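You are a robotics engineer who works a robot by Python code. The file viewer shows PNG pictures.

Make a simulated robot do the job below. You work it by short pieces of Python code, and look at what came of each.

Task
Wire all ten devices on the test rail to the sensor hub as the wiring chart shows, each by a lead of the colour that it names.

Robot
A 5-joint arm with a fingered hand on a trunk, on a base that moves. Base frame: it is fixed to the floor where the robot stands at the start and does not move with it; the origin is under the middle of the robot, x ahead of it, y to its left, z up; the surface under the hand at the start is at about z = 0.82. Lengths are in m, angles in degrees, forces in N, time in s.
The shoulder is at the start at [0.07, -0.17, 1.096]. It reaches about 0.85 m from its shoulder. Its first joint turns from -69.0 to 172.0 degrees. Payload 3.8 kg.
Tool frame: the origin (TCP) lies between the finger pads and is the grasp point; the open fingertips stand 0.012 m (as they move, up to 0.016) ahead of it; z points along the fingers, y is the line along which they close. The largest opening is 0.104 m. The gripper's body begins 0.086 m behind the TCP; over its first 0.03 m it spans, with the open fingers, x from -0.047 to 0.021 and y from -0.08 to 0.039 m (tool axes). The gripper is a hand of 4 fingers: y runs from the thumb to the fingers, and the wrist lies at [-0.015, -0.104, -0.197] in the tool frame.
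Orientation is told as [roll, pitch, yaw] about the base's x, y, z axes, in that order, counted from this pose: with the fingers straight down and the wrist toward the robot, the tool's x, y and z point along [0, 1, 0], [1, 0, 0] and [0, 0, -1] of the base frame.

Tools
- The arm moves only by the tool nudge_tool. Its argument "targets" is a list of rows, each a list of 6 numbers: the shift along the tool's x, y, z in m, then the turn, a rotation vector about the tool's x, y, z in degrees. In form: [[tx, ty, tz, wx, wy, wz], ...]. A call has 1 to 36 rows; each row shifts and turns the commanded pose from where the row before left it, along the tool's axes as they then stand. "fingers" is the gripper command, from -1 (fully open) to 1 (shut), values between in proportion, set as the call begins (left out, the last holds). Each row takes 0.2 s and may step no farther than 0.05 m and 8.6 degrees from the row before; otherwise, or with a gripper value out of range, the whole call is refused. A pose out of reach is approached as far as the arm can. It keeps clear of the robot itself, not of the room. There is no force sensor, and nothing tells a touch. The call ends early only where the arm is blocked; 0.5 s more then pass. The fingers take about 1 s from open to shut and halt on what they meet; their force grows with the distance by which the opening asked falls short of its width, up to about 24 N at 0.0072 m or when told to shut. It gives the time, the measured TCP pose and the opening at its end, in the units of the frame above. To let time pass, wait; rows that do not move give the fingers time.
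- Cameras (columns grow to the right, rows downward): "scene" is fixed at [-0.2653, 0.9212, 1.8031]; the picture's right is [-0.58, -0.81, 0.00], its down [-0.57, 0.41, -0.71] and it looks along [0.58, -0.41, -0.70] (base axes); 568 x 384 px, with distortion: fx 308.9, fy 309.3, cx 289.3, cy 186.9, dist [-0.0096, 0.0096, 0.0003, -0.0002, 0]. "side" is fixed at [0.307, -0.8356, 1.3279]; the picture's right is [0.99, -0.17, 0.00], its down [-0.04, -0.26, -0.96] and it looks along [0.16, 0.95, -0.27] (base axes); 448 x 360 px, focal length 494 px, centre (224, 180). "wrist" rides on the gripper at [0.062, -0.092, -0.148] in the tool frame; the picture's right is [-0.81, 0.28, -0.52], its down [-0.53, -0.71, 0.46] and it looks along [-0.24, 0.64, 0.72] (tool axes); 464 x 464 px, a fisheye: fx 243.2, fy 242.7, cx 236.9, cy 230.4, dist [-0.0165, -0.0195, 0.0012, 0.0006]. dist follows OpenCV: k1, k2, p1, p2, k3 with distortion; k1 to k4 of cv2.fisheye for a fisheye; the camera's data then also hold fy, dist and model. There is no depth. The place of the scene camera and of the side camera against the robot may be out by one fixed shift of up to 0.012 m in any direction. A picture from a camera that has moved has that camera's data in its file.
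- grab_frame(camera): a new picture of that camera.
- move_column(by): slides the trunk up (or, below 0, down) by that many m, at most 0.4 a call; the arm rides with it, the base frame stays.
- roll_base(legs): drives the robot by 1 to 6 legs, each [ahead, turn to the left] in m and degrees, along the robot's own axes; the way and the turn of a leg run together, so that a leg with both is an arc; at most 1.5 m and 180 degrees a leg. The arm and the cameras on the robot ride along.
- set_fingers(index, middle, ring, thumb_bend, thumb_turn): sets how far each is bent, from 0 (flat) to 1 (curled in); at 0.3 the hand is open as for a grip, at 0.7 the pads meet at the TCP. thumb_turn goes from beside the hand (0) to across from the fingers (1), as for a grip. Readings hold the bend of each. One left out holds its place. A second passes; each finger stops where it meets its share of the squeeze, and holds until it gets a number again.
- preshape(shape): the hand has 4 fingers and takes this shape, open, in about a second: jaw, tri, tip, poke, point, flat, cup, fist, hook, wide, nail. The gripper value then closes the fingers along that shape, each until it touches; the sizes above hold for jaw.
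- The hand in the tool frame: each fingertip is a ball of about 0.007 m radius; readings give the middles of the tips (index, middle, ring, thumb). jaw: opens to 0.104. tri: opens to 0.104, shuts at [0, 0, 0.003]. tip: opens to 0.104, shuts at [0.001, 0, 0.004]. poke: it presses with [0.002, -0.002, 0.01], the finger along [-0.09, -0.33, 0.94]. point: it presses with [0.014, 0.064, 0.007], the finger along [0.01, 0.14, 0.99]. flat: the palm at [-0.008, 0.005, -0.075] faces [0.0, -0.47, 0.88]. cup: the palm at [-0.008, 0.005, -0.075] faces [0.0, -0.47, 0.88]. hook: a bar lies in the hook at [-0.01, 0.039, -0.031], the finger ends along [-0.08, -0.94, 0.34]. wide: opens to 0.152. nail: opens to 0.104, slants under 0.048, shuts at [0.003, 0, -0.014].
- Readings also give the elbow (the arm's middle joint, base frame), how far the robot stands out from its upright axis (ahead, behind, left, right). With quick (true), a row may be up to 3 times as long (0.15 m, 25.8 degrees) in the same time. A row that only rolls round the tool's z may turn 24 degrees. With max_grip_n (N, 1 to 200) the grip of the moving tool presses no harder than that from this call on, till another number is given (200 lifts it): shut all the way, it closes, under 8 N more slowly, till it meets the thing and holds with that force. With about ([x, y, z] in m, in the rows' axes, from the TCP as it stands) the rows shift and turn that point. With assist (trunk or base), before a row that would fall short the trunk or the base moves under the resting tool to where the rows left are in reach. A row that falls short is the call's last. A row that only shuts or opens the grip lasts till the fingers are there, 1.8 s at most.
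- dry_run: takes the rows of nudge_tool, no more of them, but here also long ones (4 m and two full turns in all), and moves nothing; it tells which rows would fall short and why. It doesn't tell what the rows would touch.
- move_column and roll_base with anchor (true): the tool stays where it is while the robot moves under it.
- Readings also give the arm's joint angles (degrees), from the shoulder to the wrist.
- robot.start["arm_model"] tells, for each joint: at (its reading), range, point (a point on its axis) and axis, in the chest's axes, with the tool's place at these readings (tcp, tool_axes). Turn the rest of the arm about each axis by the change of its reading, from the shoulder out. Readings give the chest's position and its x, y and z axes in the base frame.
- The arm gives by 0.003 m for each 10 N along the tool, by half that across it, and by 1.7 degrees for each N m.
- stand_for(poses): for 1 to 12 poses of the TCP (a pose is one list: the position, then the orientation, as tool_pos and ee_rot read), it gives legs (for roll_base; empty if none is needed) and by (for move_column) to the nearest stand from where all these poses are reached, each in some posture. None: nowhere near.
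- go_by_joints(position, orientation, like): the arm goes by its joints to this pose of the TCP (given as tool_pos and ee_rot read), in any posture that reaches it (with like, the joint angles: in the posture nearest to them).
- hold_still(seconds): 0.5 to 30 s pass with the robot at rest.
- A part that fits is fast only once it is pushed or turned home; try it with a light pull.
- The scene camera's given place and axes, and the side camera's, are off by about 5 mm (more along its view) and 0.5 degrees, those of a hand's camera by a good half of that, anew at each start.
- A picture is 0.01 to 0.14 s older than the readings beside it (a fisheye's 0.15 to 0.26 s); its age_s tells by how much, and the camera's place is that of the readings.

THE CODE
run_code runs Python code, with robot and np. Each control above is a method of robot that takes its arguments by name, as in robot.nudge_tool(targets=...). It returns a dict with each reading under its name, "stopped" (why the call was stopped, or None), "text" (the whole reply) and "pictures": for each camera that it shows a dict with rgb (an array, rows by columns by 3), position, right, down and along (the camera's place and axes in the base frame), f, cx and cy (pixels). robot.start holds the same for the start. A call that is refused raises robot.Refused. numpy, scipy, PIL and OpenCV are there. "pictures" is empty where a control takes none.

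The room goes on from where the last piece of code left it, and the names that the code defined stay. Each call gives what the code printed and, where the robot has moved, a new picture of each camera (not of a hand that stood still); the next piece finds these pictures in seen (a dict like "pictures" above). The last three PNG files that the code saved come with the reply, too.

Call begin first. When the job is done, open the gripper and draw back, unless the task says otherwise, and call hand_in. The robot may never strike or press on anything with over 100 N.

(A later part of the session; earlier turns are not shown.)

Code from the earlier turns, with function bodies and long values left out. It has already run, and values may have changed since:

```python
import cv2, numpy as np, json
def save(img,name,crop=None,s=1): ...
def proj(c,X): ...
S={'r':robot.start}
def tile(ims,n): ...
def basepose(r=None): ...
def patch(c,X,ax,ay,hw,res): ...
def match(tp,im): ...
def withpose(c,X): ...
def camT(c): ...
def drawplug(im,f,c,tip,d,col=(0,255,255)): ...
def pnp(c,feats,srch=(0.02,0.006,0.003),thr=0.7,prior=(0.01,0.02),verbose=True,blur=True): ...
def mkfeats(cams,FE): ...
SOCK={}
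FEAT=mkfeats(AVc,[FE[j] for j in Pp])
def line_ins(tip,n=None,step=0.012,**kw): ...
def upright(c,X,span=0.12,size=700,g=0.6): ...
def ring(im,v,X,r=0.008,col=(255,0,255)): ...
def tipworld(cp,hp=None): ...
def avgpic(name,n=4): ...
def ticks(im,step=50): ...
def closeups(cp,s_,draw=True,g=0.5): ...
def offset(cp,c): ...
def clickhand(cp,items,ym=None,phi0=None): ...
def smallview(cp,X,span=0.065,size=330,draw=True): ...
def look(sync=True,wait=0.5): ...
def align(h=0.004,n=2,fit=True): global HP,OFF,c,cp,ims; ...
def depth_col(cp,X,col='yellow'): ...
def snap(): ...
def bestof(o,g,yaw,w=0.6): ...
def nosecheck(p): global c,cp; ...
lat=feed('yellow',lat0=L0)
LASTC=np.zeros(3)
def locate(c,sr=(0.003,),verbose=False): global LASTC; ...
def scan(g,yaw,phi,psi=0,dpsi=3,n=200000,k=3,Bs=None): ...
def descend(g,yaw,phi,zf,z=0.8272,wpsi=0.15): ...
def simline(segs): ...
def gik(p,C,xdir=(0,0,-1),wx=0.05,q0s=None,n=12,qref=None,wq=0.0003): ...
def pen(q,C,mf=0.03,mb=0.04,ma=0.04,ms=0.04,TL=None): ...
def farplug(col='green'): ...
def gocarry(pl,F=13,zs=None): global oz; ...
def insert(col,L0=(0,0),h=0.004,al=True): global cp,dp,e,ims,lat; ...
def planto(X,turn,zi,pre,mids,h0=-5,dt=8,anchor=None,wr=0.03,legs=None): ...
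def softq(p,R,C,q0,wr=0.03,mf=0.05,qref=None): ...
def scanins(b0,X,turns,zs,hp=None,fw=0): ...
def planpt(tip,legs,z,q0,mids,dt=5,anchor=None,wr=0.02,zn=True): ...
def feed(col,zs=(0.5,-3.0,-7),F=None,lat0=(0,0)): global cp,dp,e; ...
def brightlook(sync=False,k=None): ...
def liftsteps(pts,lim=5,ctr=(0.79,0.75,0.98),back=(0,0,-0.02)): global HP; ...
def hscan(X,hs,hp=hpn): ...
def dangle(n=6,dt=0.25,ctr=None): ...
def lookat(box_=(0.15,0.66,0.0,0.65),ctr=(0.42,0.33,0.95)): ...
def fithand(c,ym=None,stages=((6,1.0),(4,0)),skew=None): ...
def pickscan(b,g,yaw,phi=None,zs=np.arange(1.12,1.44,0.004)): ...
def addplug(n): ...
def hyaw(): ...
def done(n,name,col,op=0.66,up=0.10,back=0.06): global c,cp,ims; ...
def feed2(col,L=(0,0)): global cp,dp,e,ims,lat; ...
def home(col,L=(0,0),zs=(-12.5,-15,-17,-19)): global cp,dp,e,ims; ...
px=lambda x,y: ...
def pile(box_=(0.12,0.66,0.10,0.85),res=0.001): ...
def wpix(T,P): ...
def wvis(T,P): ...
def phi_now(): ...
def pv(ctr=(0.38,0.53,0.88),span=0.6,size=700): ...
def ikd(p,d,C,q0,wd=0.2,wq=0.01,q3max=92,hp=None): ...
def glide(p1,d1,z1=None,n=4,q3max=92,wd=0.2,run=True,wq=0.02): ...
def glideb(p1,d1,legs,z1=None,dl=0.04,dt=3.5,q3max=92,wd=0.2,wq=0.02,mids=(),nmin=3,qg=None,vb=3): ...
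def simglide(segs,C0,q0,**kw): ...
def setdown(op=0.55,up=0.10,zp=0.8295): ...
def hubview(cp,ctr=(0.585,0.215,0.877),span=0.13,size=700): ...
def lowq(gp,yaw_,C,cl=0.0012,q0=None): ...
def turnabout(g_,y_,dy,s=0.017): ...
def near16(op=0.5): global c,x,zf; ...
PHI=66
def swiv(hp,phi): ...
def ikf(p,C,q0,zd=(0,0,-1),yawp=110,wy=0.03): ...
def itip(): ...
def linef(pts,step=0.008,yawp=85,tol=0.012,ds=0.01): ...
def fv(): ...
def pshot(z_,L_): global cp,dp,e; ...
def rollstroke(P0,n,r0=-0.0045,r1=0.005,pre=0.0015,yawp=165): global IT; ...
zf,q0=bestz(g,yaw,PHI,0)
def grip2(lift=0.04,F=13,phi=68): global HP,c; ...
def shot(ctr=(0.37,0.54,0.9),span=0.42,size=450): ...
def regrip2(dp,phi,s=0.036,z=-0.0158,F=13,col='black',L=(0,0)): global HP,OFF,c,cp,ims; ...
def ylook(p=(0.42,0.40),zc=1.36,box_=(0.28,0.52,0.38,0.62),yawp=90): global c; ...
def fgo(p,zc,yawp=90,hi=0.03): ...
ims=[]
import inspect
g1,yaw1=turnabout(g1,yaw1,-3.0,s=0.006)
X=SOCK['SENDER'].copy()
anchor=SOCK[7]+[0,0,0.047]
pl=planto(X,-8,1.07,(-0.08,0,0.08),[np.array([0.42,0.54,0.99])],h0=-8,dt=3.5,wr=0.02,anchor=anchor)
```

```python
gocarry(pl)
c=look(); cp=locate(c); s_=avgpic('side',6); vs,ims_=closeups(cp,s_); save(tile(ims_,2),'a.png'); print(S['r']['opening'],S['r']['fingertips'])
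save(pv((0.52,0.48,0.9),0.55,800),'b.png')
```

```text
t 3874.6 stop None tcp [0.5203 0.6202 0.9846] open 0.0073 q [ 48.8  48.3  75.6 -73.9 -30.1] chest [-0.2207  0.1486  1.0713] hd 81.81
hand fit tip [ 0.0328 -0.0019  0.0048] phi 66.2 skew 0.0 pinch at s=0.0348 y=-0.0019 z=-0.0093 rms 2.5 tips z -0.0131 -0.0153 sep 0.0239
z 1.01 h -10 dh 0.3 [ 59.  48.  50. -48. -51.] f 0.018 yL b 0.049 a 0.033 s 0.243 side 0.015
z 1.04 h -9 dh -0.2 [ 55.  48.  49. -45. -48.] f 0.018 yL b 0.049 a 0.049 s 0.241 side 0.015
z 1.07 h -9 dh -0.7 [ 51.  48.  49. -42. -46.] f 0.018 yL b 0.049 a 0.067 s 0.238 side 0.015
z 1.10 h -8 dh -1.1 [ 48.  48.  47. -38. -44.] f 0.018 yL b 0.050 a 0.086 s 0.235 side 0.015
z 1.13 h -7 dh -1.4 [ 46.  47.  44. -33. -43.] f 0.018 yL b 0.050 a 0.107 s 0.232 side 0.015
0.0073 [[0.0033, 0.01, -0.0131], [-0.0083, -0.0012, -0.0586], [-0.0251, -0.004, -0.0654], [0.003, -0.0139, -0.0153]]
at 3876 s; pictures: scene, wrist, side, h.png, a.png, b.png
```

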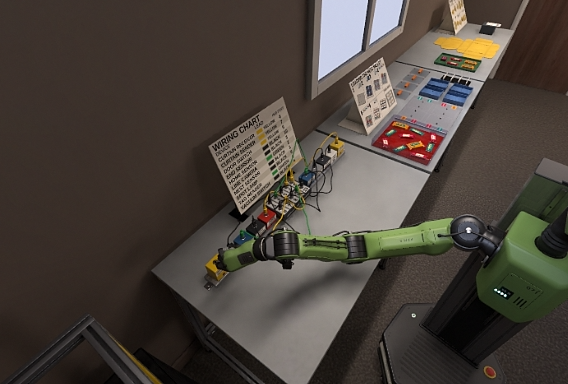

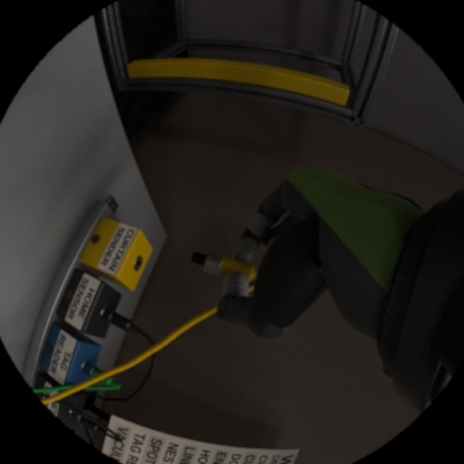

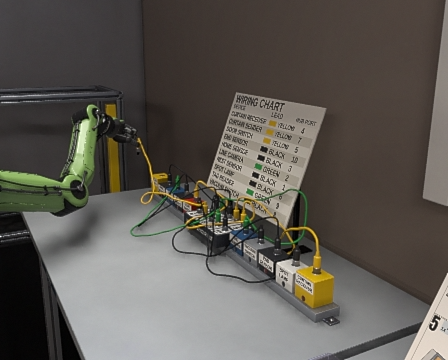

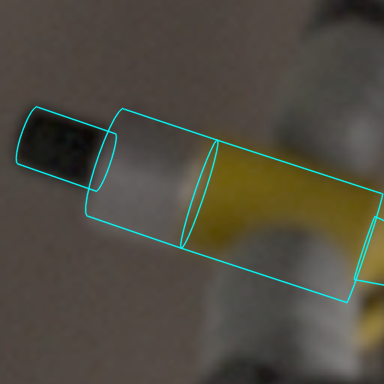

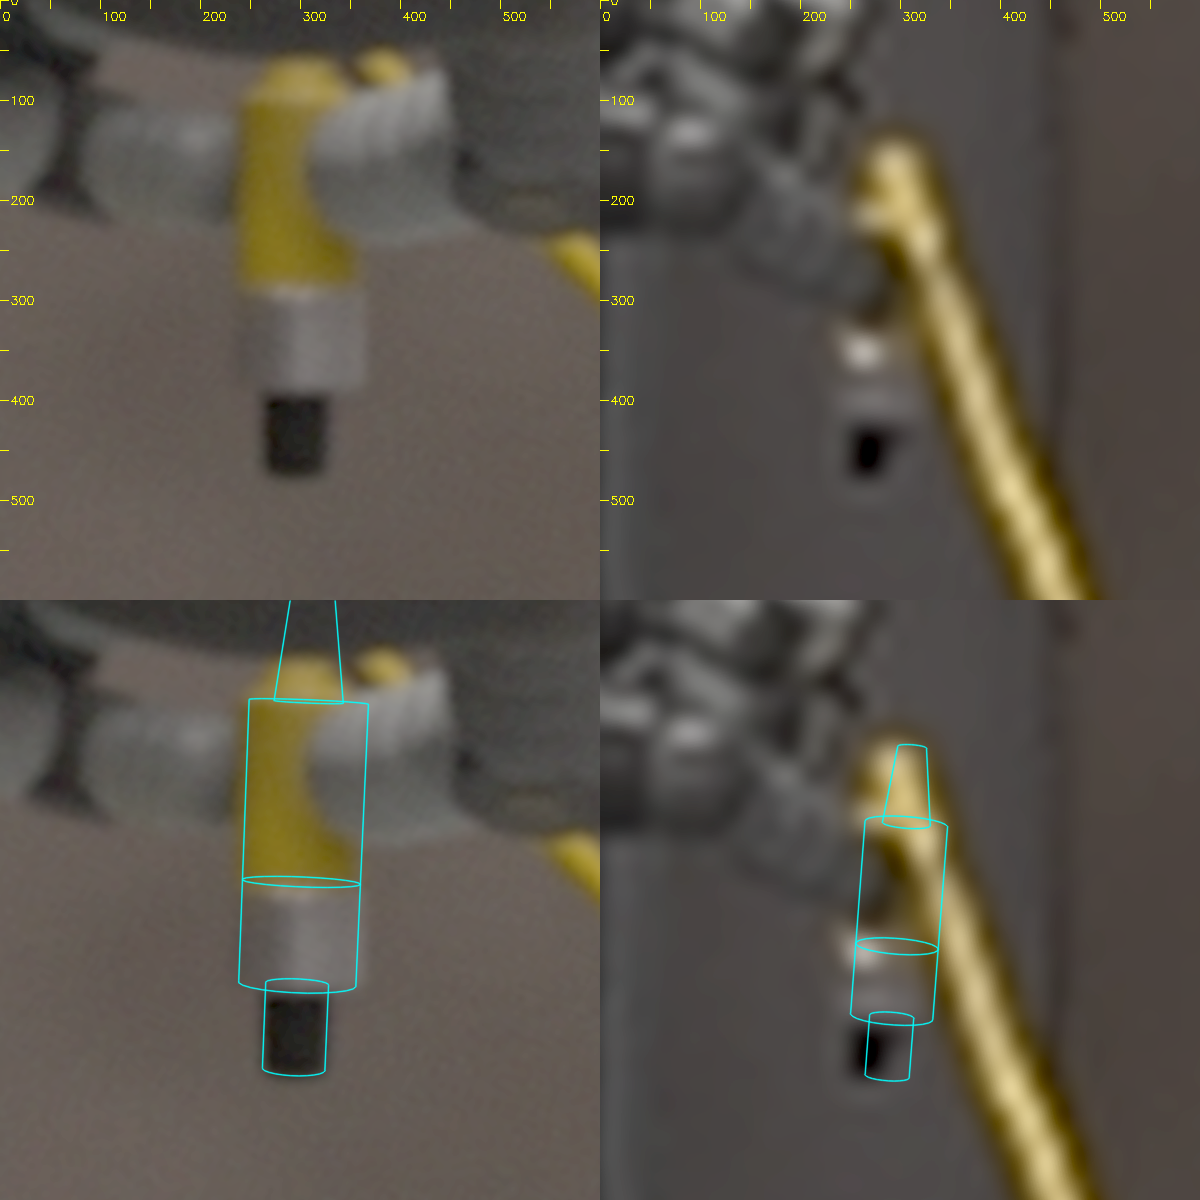

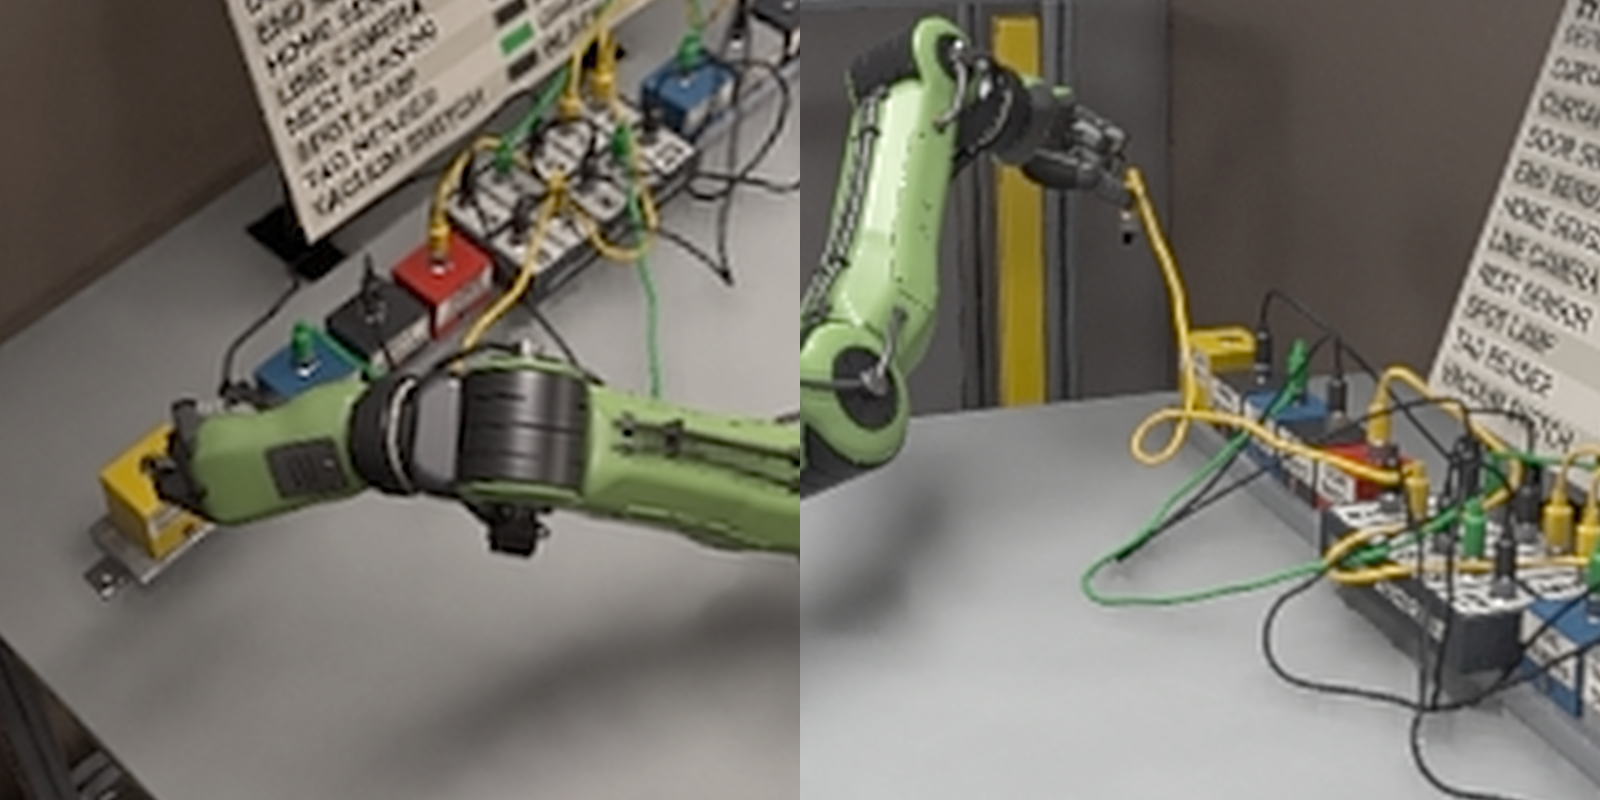

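```python
HP=clickhand(cp,[(vs[0],np.array([295,473]),(299,190),0.0003),(vs[1],np.array([268,478]),(286,240),0.0008)],phi0=66); OFF=offset(cp,c); print(OFF)
line_ins(X+[-0.035,0,0.045]-OFF); line_ins(X+[0,0,0.02]-OFF)
c=look(False); cp=locate(c,verbose=True); s_=avgpic('side',6); vs,ims_=closeups(cp,s_); save(tile(ims_,2),'a.png'); print(S['r']['opening'],(tipworld(cp)[0]-X)*1000)
save(pv((0.56,0.50,0.9),0.45,800),'b.png')
```

```text
tip [ 0.0338 -0.0041  0.0018] phi 66.4 skew -2.0 pinch at s=0.0358 y=-0.0028 z=-0.0126 res [-0.2  0.  -0.3  0.3 -0.1  0.3 -1.1 -0.8  0.   0.5]
[ 0.0014  0.0004 -0.0001]
pnp: too few 1
0.0073 [-0.2118 -0.8672 20.0553]
at 3880 s; pictures: scene, wrist, side, a.png, b.png
```

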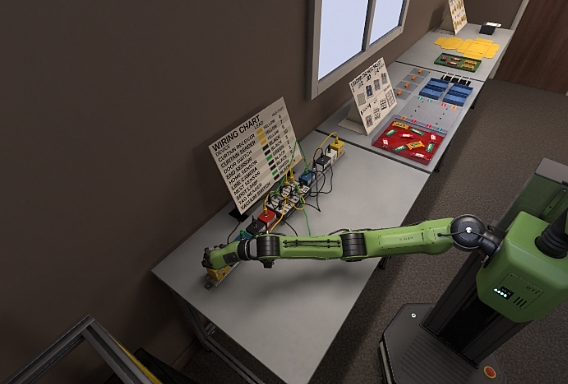

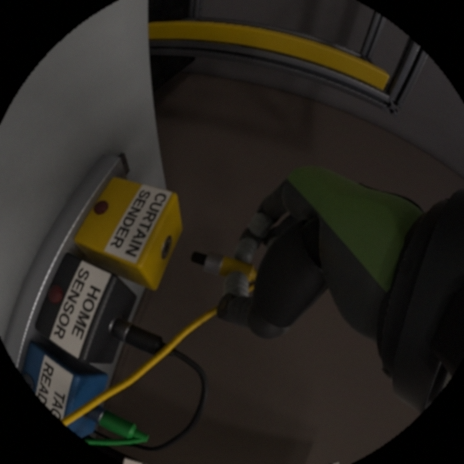

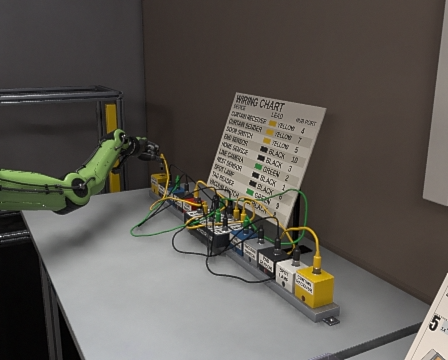

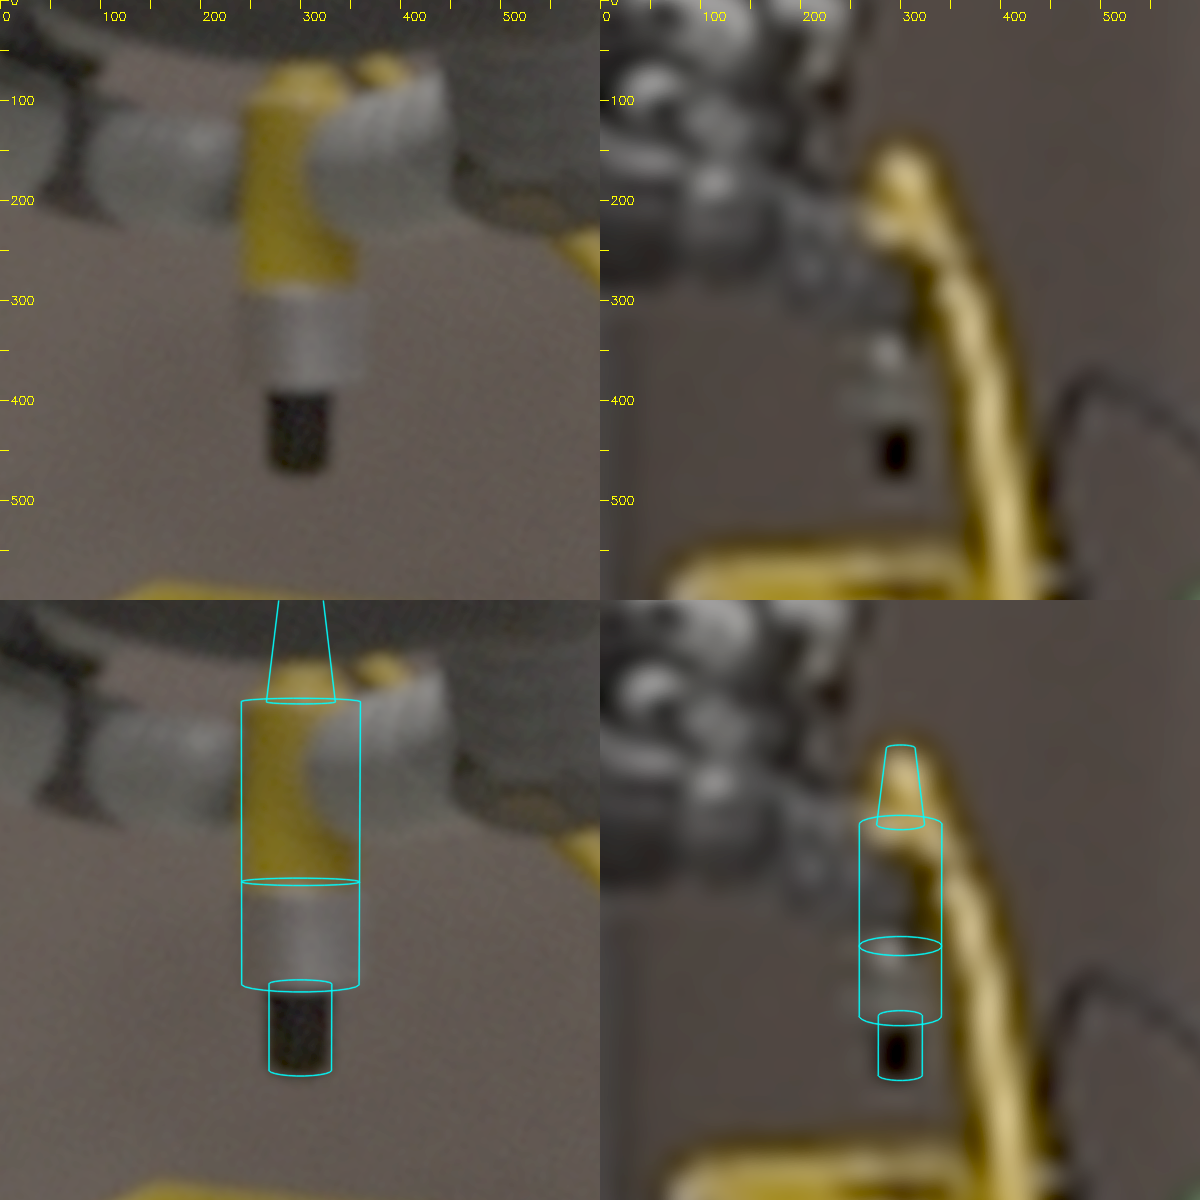

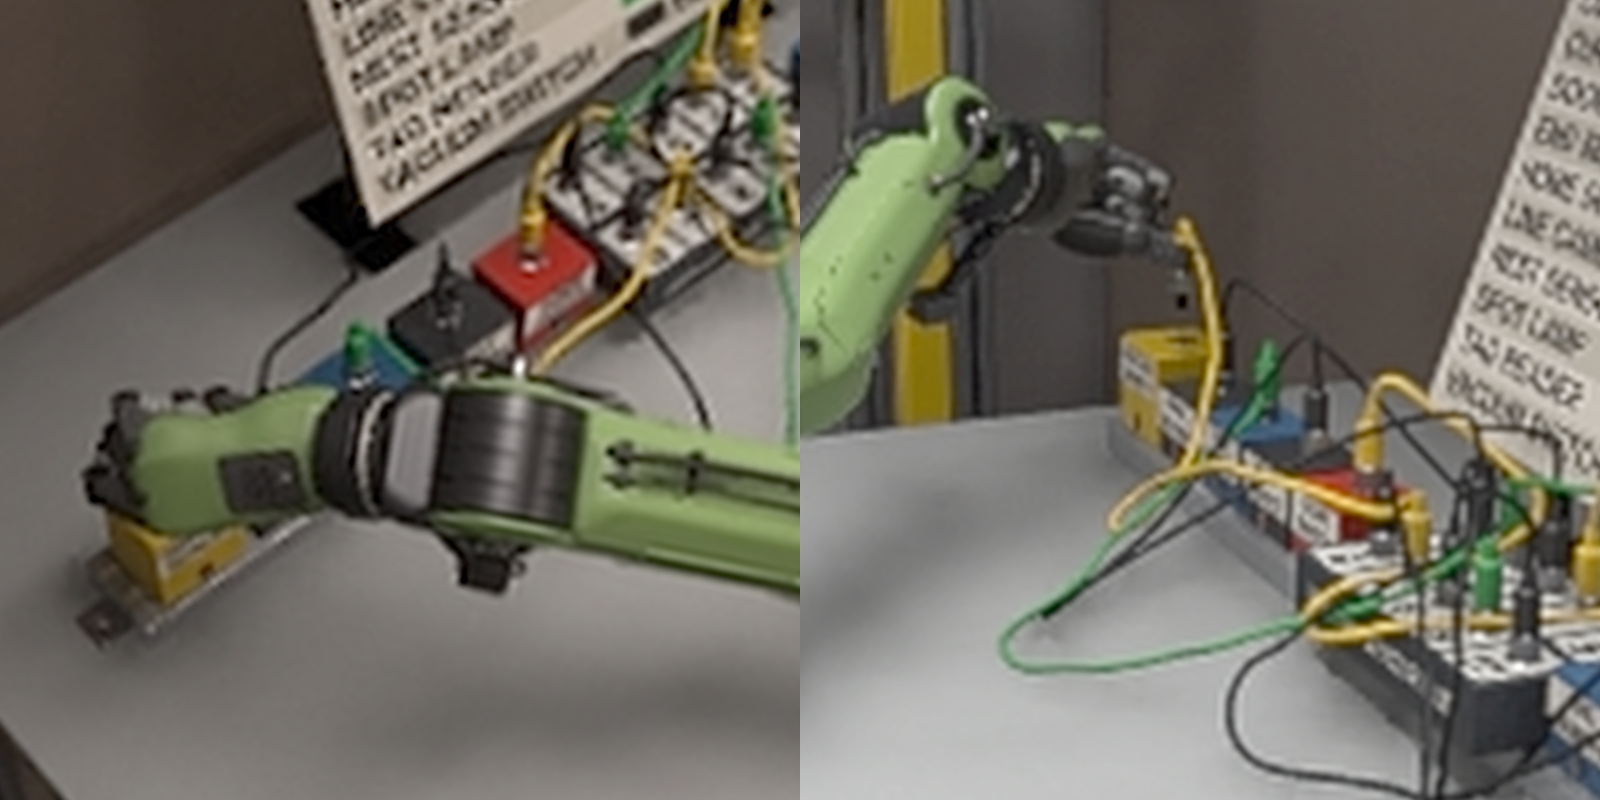

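```python
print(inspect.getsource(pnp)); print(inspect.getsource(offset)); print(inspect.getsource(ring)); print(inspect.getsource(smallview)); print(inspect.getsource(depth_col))
print(type(FEAT),len(FEAT))
try:
    for f in FEAT: print({k:(np.round(v,3).tolist() if np.size(v)<5 and not isinstance(v,str) else (v if isinstance(v,str) else np.shape(v))) for k,v in f.items()} if isinstance(f,dict) else f)
except Exception as ex: print(ex)
a=upright(cp,X+[0,0,0.008],0.06,600,0.5); b_=upright(s_,X+[0,0,0.008],0.06,600,0.7); o=[]
for v in (a,b_):
    im=v['rgb'].copy(); ring(im,v,X); o+= [ticks(v['rgb'].copy()),im]
save(tile(o,2),'a.png')
```

```text
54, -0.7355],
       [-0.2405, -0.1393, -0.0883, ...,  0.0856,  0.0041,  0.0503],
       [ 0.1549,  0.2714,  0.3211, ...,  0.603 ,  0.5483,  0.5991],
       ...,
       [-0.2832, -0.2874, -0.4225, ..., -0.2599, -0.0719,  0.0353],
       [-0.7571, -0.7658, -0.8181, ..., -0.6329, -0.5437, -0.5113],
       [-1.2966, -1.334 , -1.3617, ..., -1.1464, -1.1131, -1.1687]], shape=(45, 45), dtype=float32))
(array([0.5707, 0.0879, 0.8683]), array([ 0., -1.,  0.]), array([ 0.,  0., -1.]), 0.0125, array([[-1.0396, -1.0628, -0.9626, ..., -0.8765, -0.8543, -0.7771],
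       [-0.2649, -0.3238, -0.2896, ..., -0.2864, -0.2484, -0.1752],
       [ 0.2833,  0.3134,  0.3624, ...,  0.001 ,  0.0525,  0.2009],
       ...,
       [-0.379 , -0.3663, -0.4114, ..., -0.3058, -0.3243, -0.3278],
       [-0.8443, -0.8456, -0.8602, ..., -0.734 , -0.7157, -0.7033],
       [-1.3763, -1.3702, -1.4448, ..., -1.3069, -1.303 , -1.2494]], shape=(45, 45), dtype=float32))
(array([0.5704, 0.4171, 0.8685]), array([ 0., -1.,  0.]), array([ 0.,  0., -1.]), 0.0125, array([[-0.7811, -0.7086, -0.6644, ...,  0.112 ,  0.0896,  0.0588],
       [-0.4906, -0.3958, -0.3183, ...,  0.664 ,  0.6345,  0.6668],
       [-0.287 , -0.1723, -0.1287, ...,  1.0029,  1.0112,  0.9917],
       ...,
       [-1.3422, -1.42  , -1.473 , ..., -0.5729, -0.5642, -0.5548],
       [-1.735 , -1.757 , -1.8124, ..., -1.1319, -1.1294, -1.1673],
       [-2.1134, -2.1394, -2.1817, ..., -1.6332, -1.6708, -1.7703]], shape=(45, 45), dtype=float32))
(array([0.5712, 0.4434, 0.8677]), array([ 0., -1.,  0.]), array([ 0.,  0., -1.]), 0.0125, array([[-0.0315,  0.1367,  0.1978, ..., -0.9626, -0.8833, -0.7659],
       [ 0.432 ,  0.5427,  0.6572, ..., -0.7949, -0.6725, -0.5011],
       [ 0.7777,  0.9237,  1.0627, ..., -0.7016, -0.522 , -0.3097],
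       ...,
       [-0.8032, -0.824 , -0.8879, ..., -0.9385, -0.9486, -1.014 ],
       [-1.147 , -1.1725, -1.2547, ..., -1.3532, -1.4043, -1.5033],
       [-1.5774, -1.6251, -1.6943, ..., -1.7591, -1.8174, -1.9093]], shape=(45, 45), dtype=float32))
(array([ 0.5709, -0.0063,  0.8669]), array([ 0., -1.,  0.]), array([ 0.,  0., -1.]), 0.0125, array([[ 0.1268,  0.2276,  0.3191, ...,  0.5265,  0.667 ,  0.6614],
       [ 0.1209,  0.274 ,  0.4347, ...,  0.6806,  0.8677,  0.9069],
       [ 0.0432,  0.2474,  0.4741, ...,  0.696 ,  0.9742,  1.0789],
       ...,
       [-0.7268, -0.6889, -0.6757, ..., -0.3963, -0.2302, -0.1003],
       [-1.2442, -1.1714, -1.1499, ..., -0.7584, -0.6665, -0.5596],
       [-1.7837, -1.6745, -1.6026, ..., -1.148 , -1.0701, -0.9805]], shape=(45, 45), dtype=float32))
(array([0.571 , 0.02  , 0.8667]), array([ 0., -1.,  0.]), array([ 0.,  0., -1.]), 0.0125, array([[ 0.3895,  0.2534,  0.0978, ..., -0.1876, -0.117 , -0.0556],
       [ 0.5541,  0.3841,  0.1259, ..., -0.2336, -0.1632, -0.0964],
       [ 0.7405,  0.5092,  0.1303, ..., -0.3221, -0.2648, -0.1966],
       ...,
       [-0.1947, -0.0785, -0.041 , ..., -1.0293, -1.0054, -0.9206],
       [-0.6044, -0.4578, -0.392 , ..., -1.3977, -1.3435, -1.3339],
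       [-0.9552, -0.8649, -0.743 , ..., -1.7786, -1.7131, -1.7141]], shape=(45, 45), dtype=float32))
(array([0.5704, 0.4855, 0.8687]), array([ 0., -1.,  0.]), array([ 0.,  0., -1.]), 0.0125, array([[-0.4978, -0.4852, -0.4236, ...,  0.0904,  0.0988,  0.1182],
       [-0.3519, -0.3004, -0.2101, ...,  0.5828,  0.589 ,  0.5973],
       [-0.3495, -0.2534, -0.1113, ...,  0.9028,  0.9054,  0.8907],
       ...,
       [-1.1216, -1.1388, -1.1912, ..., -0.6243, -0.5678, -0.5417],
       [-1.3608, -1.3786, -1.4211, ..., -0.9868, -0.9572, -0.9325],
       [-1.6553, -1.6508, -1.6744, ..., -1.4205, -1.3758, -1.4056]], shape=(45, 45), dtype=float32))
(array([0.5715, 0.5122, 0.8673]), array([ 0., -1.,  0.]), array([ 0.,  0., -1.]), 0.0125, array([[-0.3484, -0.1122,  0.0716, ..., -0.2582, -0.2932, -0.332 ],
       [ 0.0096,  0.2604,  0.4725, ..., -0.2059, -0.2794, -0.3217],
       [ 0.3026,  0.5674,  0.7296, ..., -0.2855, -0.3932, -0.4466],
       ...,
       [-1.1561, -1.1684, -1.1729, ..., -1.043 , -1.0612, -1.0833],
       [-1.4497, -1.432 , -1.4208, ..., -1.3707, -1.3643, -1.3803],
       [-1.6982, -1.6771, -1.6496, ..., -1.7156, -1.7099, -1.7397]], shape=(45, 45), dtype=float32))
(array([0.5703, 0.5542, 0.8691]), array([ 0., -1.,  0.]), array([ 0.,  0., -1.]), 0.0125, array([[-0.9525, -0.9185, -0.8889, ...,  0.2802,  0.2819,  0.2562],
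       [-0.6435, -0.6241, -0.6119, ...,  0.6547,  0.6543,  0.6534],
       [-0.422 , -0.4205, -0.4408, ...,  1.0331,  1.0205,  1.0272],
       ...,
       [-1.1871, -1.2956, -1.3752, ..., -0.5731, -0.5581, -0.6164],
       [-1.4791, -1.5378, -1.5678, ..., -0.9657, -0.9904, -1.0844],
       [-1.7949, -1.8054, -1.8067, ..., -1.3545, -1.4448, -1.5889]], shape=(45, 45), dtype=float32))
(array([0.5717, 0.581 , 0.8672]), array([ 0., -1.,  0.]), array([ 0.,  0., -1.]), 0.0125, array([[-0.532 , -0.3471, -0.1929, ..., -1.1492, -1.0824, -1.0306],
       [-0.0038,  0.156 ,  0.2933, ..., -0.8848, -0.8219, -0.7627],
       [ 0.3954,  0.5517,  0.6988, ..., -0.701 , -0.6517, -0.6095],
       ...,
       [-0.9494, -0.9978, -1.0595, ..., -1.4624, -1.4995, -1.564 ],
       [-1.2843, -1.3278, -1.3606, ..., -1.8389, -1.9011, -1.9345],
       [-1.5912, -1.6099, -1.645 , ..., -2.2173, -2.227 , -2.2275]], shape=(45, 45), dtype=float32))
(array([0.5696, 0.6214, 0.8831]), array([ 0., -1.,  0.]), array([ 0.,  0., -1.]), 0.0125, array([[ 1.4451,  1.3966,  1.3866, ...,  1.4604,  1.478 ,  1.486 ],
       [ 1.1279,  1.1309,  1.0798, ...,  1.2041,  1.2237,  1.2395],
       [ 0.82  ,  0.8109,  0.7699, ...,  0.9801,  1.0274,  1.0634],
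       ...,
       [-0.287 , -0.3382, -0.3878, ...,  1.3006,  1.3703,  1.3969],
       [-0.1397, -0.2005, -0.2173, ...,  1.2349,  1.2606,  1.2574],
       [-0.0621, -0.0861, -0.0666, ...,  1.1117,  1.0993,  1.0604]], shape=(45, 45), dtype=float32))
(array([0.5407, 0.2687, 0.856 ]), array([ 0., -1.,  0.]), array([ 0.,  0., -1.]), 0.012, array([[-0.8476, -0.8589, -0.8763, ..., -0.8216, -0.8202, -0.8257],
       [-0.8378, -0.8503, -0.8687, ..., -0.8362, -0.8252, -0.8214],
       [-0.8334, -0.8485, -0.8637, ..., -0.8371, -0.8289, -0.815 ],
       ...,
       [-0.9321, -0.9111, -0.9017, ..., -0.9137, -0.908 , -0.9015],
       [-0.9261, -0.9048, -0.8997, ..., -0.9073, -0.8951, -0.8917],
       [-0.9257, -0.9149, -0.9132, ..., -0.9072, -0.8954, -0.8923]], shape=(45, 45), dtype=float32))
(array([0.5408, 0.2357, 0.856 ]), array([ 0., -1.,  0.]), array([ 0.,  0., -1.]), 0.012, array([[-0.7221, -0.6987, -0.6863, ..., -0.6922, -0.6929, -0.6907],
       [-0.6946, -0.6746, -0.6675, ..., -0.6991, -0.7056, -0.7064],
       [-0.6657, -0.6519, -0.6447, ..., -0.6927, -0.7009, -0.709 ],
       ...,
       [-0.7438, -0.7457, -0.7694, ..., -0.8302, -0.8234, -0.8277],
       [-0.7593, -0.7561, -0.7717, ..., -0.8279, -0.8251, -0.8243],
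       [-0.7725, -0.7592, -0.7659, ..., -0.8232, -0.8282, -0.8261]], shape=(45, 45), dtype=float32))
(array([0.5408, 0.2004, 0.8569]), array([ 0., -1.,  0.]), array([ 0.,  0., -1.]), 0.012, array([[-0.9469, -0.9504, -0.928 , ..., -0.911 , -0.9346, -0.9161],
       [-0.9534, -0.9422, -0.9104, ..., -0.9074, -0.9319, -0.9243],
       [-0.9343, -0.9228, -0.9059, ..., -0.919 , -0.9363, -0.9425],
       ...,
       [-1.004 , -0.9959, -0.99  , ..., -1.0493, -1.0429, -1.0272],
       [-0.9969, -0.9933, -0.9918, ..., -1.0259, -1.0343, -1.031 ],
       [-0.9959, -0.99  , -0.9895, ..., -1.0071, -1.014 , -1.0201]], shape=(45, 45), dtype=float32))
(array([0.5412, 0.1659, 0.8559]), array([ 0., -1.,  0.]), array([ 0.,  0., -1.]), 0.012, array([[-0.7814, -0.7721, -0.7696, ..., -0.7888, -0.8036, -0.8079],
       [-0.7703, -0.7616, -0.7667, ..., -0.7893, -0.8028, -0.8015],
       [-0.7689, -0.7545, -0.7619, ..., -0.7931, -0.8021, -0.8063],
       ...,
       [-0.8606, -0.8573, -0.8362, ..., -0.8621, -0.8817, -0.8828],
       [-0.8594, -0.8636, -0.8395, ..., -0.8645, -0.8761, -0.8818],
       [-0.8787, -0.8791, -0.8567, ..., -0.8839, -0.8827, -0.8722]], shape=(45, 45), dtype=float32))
at 3880 s; pictures: a.png
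```

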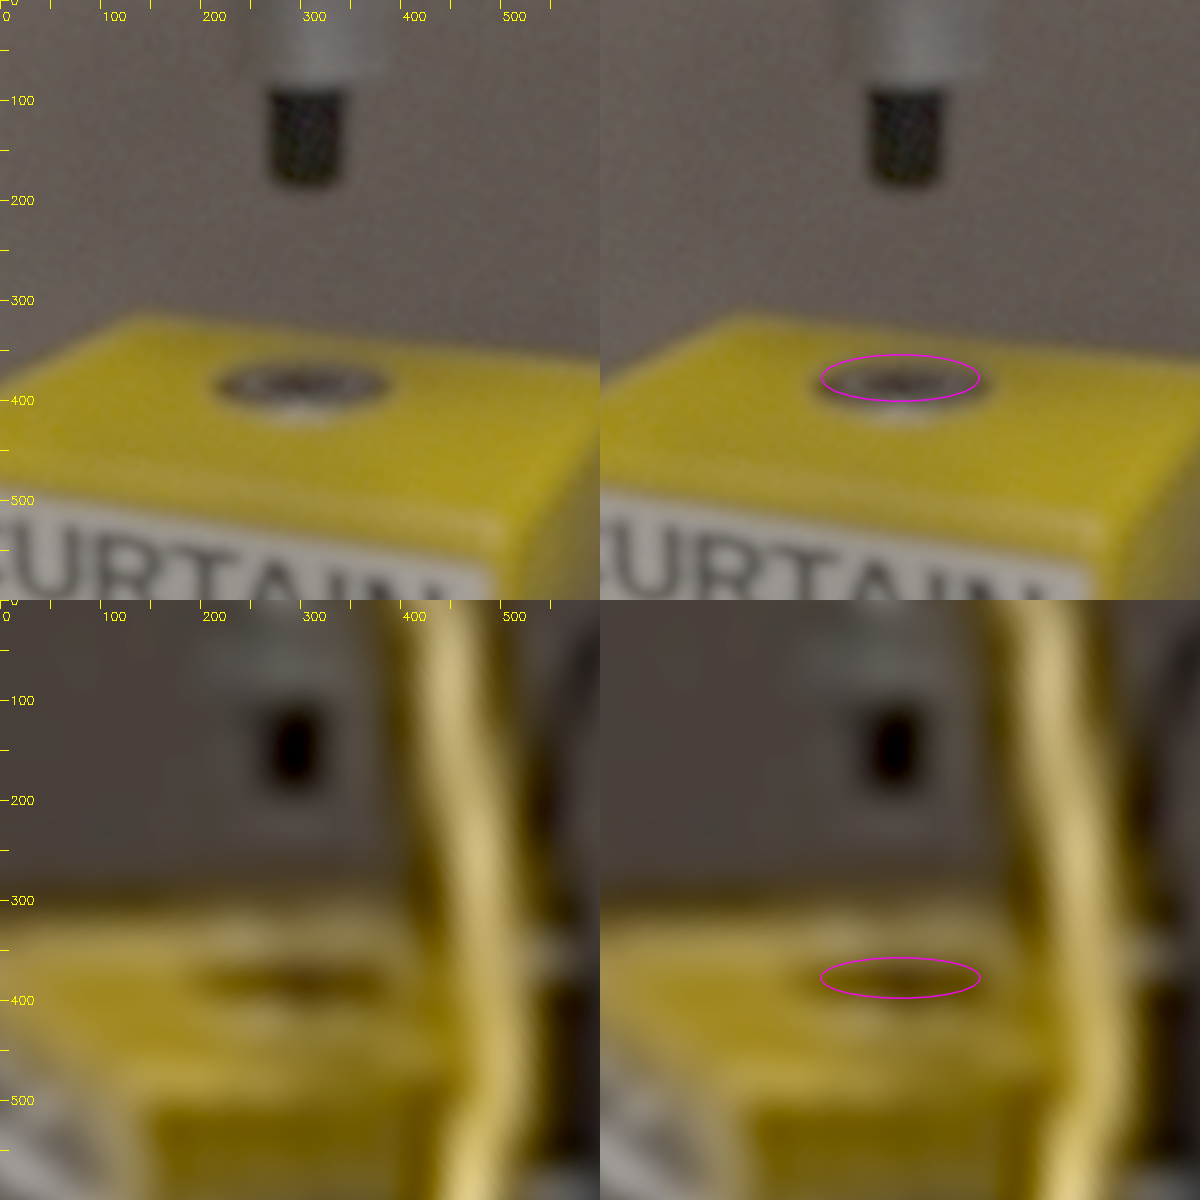

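```python
e=align(0.004,3,fit=False); im=nosecheck((0,0,1.5)); save(np.vstack([cv2.resize(np.hstack(ims),(900,300)),im]),'a.png'); print(LASTC)
```

```text
pnp: too few 0
tip err [0.4 0.3 3.5] d [-0.     0.001 -1.   ] OFF [ 1.2 -0.5 -0.1]
pnp: too few 0
tip err [-0.3 -0.7  4. ] d [ 0.     0.001 -1.   ] OFF [ 1.6 -0.2 -0.5]
pnp: too few 0
tip err [0.4 0.4 4.2] d [-0.001  0.001 -1.   ] OFF [ 1.3 -0.9 -0.5]
pnp: too few 0
hand [-0.2  0.1  1.5]
wrist right [ 0.38 -0.92]; side right [ 0.93 -0.35]; [ 0.0014  0.0002 -0.0001]
at 3884 s; pictures: scene, wrist, side, a.png
```

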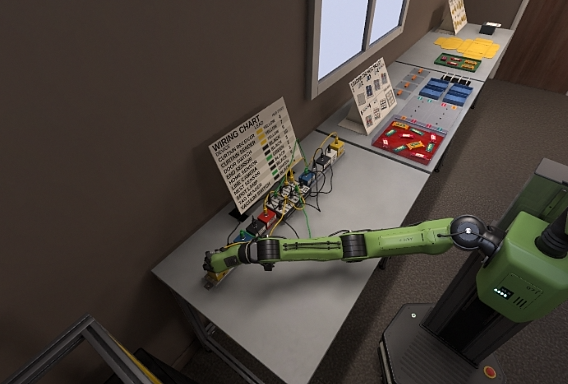

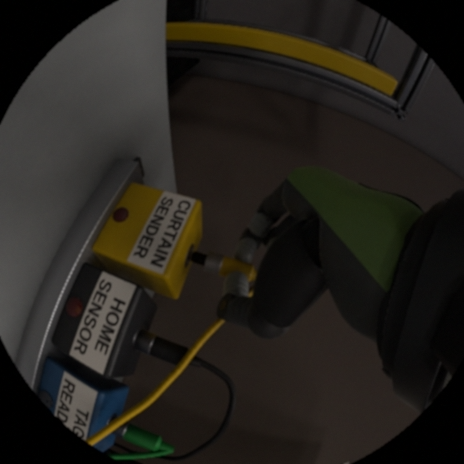

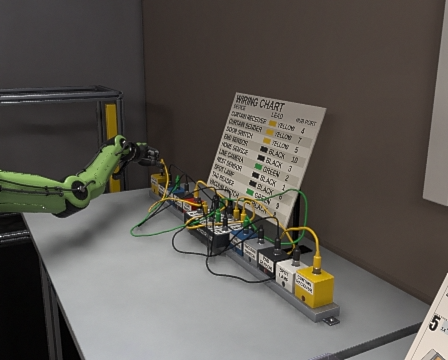

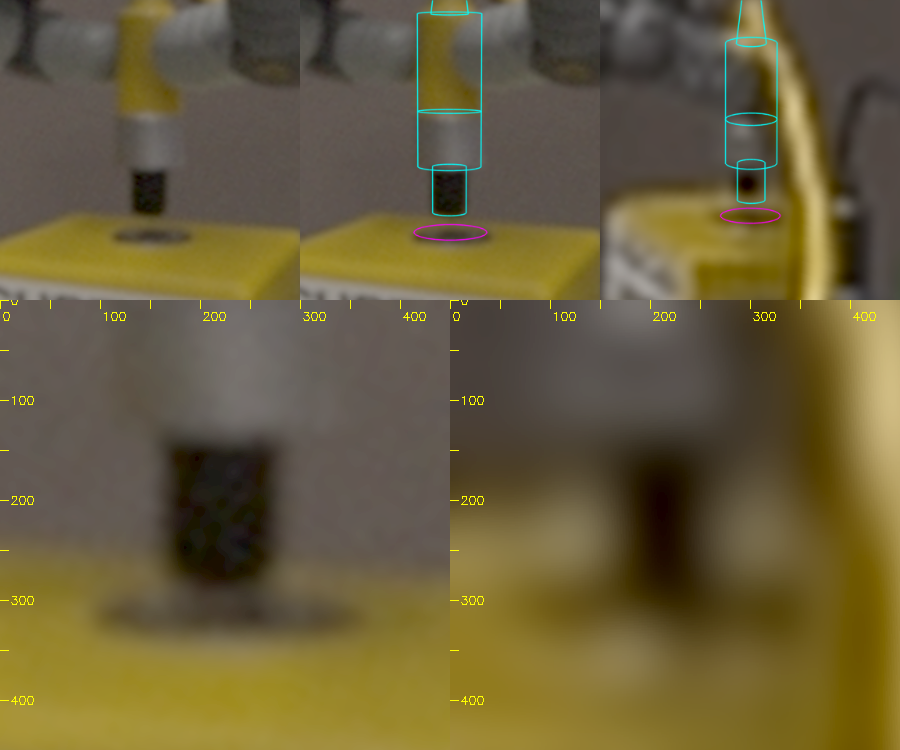

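```python
L=(0.15,-0.4); feed2('yellow',L)
```

```text
pnp: too few 0
in (np.float64(0.15), np.float64(-0.4), 0.5) hand [ 0.1 -0.2  0.9] depth -0.0 open 0.0073 [0.0033, 0.01, -0.0131] [0.003, -0.0139, -0.0153]
pnp: too few 0
in (np.float64(0.15), np.float64(-0.4), -3) hand [ 0.1 -0.3 -2.2] depth 2.5 open 0.0073 [0.0033, 0.01, -0.0131] [0.003, -0.0139, -0.0153]
pnp: too few 0
in (0.1, -0.9, -6.5) hand [-1.1 -1.  -5.9] depth 5.9 open 0.0068 [0.0025, 0.0107, -0.0136] [0.0018, -0.0138, -0.0149]
pnp: too few 0
in (0.6, -1.1, -9.5) hand [-1.2 -1.  -6.3] depth 5.7 open 0.0057 [0.0027, 0.01, -0.012] [0.0018, -0.0138, -0.0149]
at 3889 s; pictures: scene, wrist, side, a.png
```

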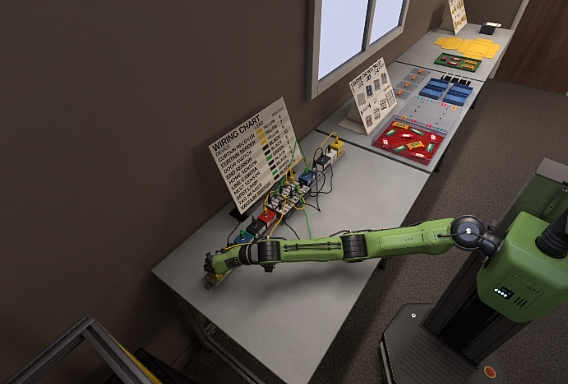

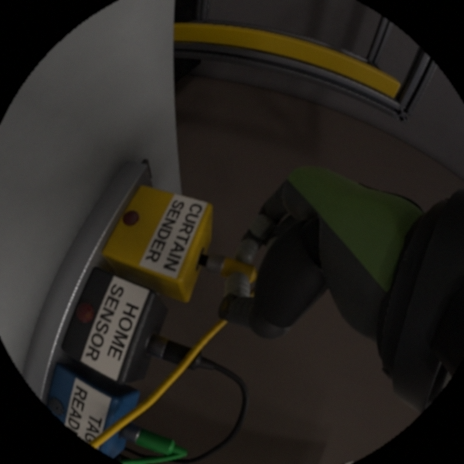

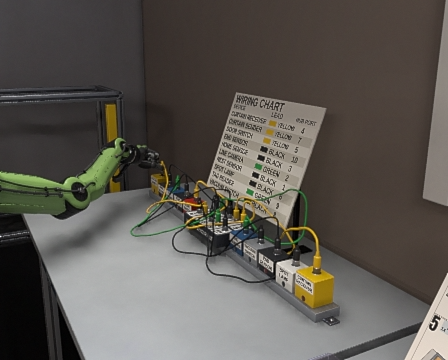

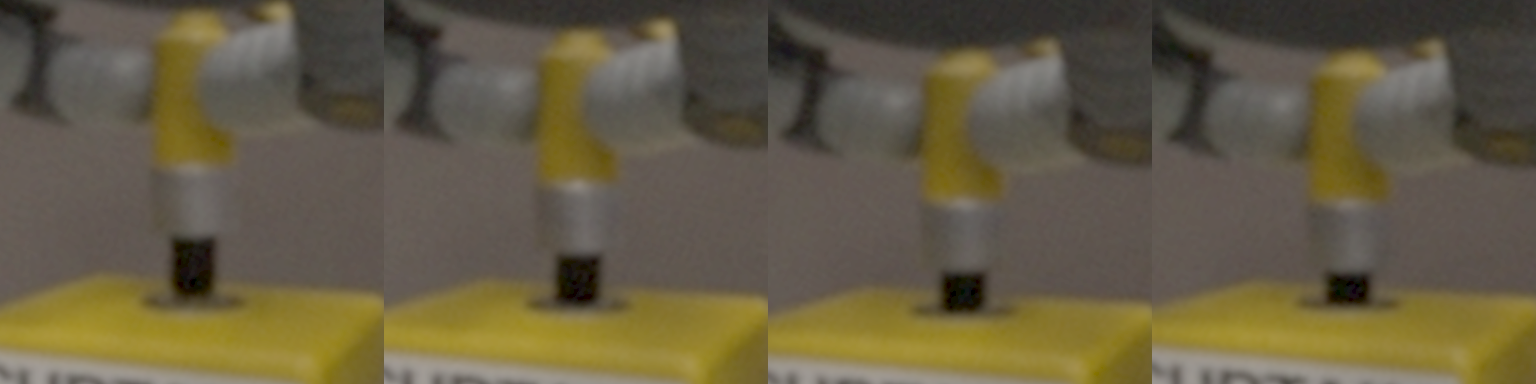

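```python
import re
c=look(False); cp=locate(c); s_=avgpic('side',6)
a=upright(cp,X+[0,0,0.008],0.06,600,0.5); b_=upright(s_,X+[0,0,0.008],0.06,600,0.7); o=[]
for v in (a,b_):
    im=v['rgb'].copy(); ring(im,v,X); t,d=tipworld(cp); drawplug(im,lambda x:x,v,t,d); o+= [ticks(v['rgb'].copy()),im]
save(tile(o,2),'a.png'); print(proj(a,X),proj(b_,X),(tipworld(cp)[0]-X)*1000)
for P_,ax,ay,hw,tp in FEAT:
    if P_[1]>0.48:
        im,uv=patch(cp,P_,ax,ay,hw+0.006,hw/22); print(P_,match(tp,im),uv[uv.shape[0]//2,uv.shape[0]//2].round(0))
```

```text
pnp: too few 0
[300.     379.1536] [300.    377.387] [-1.1938 -0.9952 -6.2589]
[0.5704 0.4855 0.8687] (None, 0) [ 79. 436.]
[0.5715 0.5122 0.8673] (array([ 3.0675, -1.1839]), np.float32(0.75501794)) [ 84. 403.]
[0.5703 0.5542 0.8691] (array([ 2.8749, -0.5488]), np.float32(0.6402615)) [105. 343.]
[0.5717 0.581  0.8672] (array([ 3.2744, -0.6366]), np.float32(0.6566289)) [119. 300.]
[0.5696 0.6214 0.8831] (array([2.7891, 0.1354]), np.float32(0.6230061)) [168. 247.]
at 3889 s; pictures: scene, wrist, side, a.png
```

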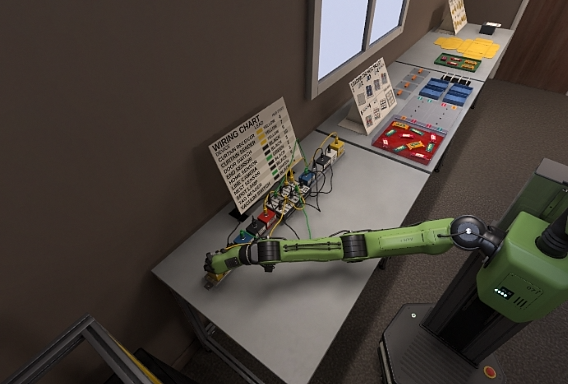

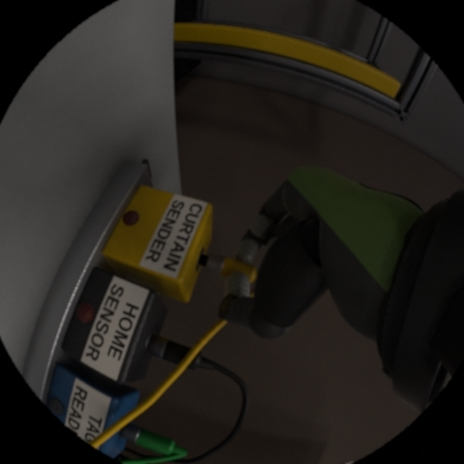

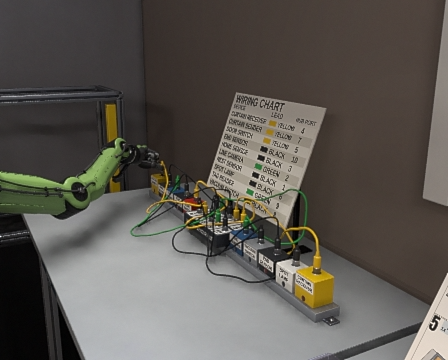

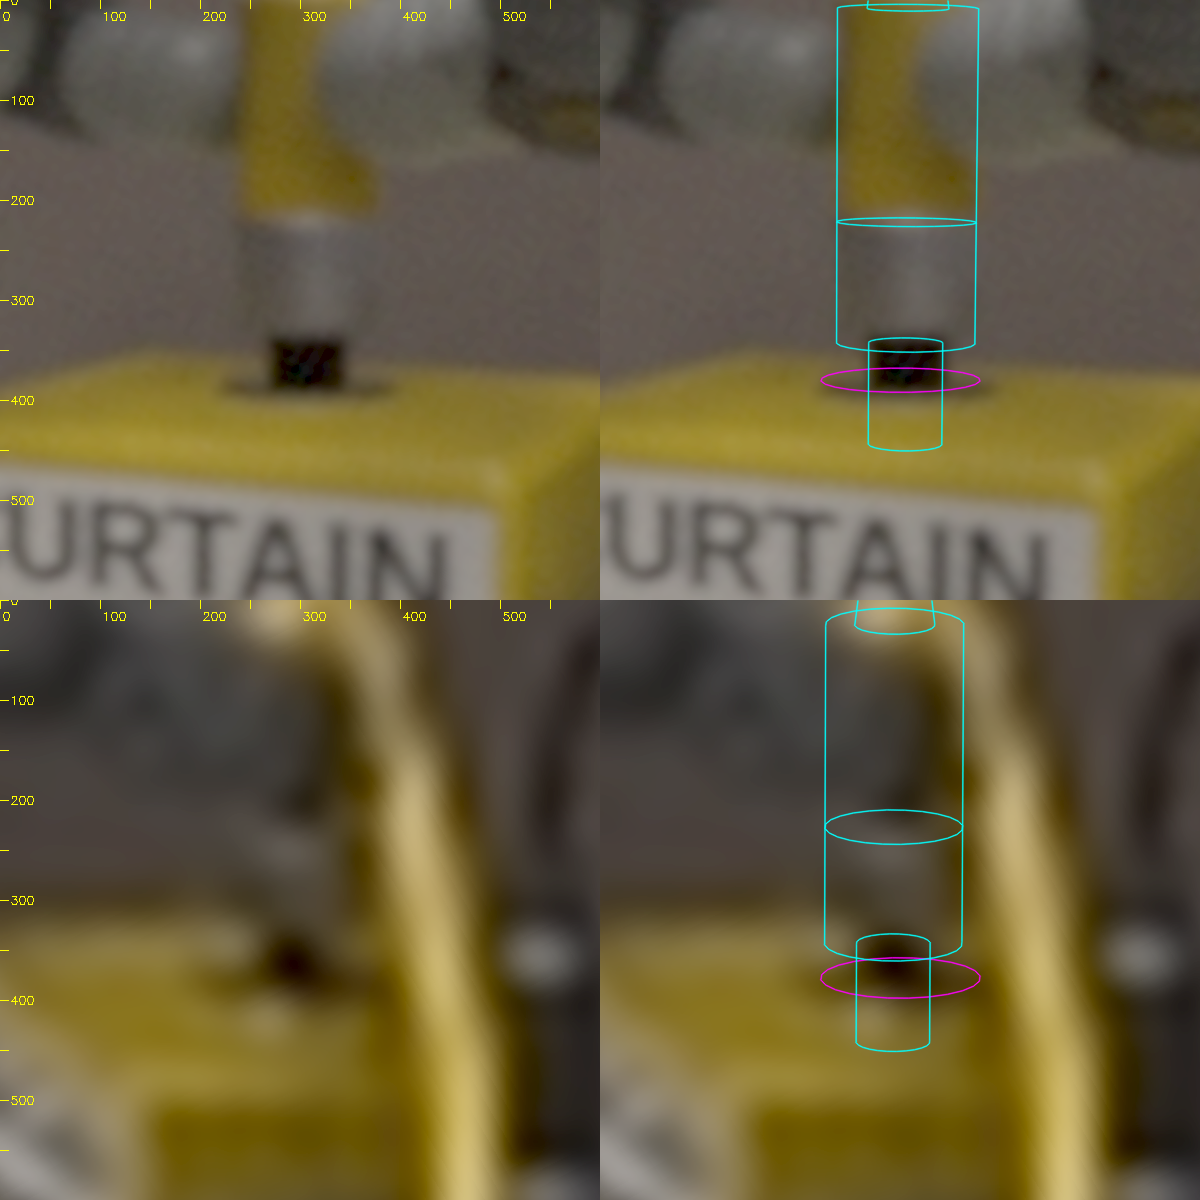

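```python
T=camT(cp).copy(); T[:3,3]+=-0.0008*np.array(a['right']); cref=withpose(c,T)
ax,ay=np.array([0,-1.,0]),np.array([0,0,-1.])
FE=[(np.array(p),ax,ay,0.0125) for p in [(0.5696,0.6214,0.8831),(0.5696,0.647,0.883),(0.5696,0.634,0.884),(0.5696,0.636,0.851),(0.5703,0.5542,0.8691),(0.5717,0.581,0.8672),(0.571,0.567,0.868),(0.5715,0.5122,0.8673)]]
FN=mkfeats([cref],FE); print(len(FN)); FEAT_ALL=FEAT; FEAT=FN
c=look(False); cp=locate(c,verbose=True); print((tipworld(cp)[0]-X)*1000,depth_col(cp,X,'yellow'),LASTC,lat,OFF)
save(np.hstack([smallview(cp,X,size=500,draw=False),smallview(cp,X,size=500)]),'a.png')
```

```text
7
pnp n 7 inl 7 med 0.01 corr [ 1.1   0.95 -0.07 -0.03  0.01  0.  ]
[-1.4629 -0.2556 -6.2957] 5.770233647738348 [ 0.0011  0.001  -0.0002] [ 1.4179 -1.2013] [ 0.0017 -0.0005 -0.0003]
at 3890 s; pictures: scene, wrist, side, a.png
```

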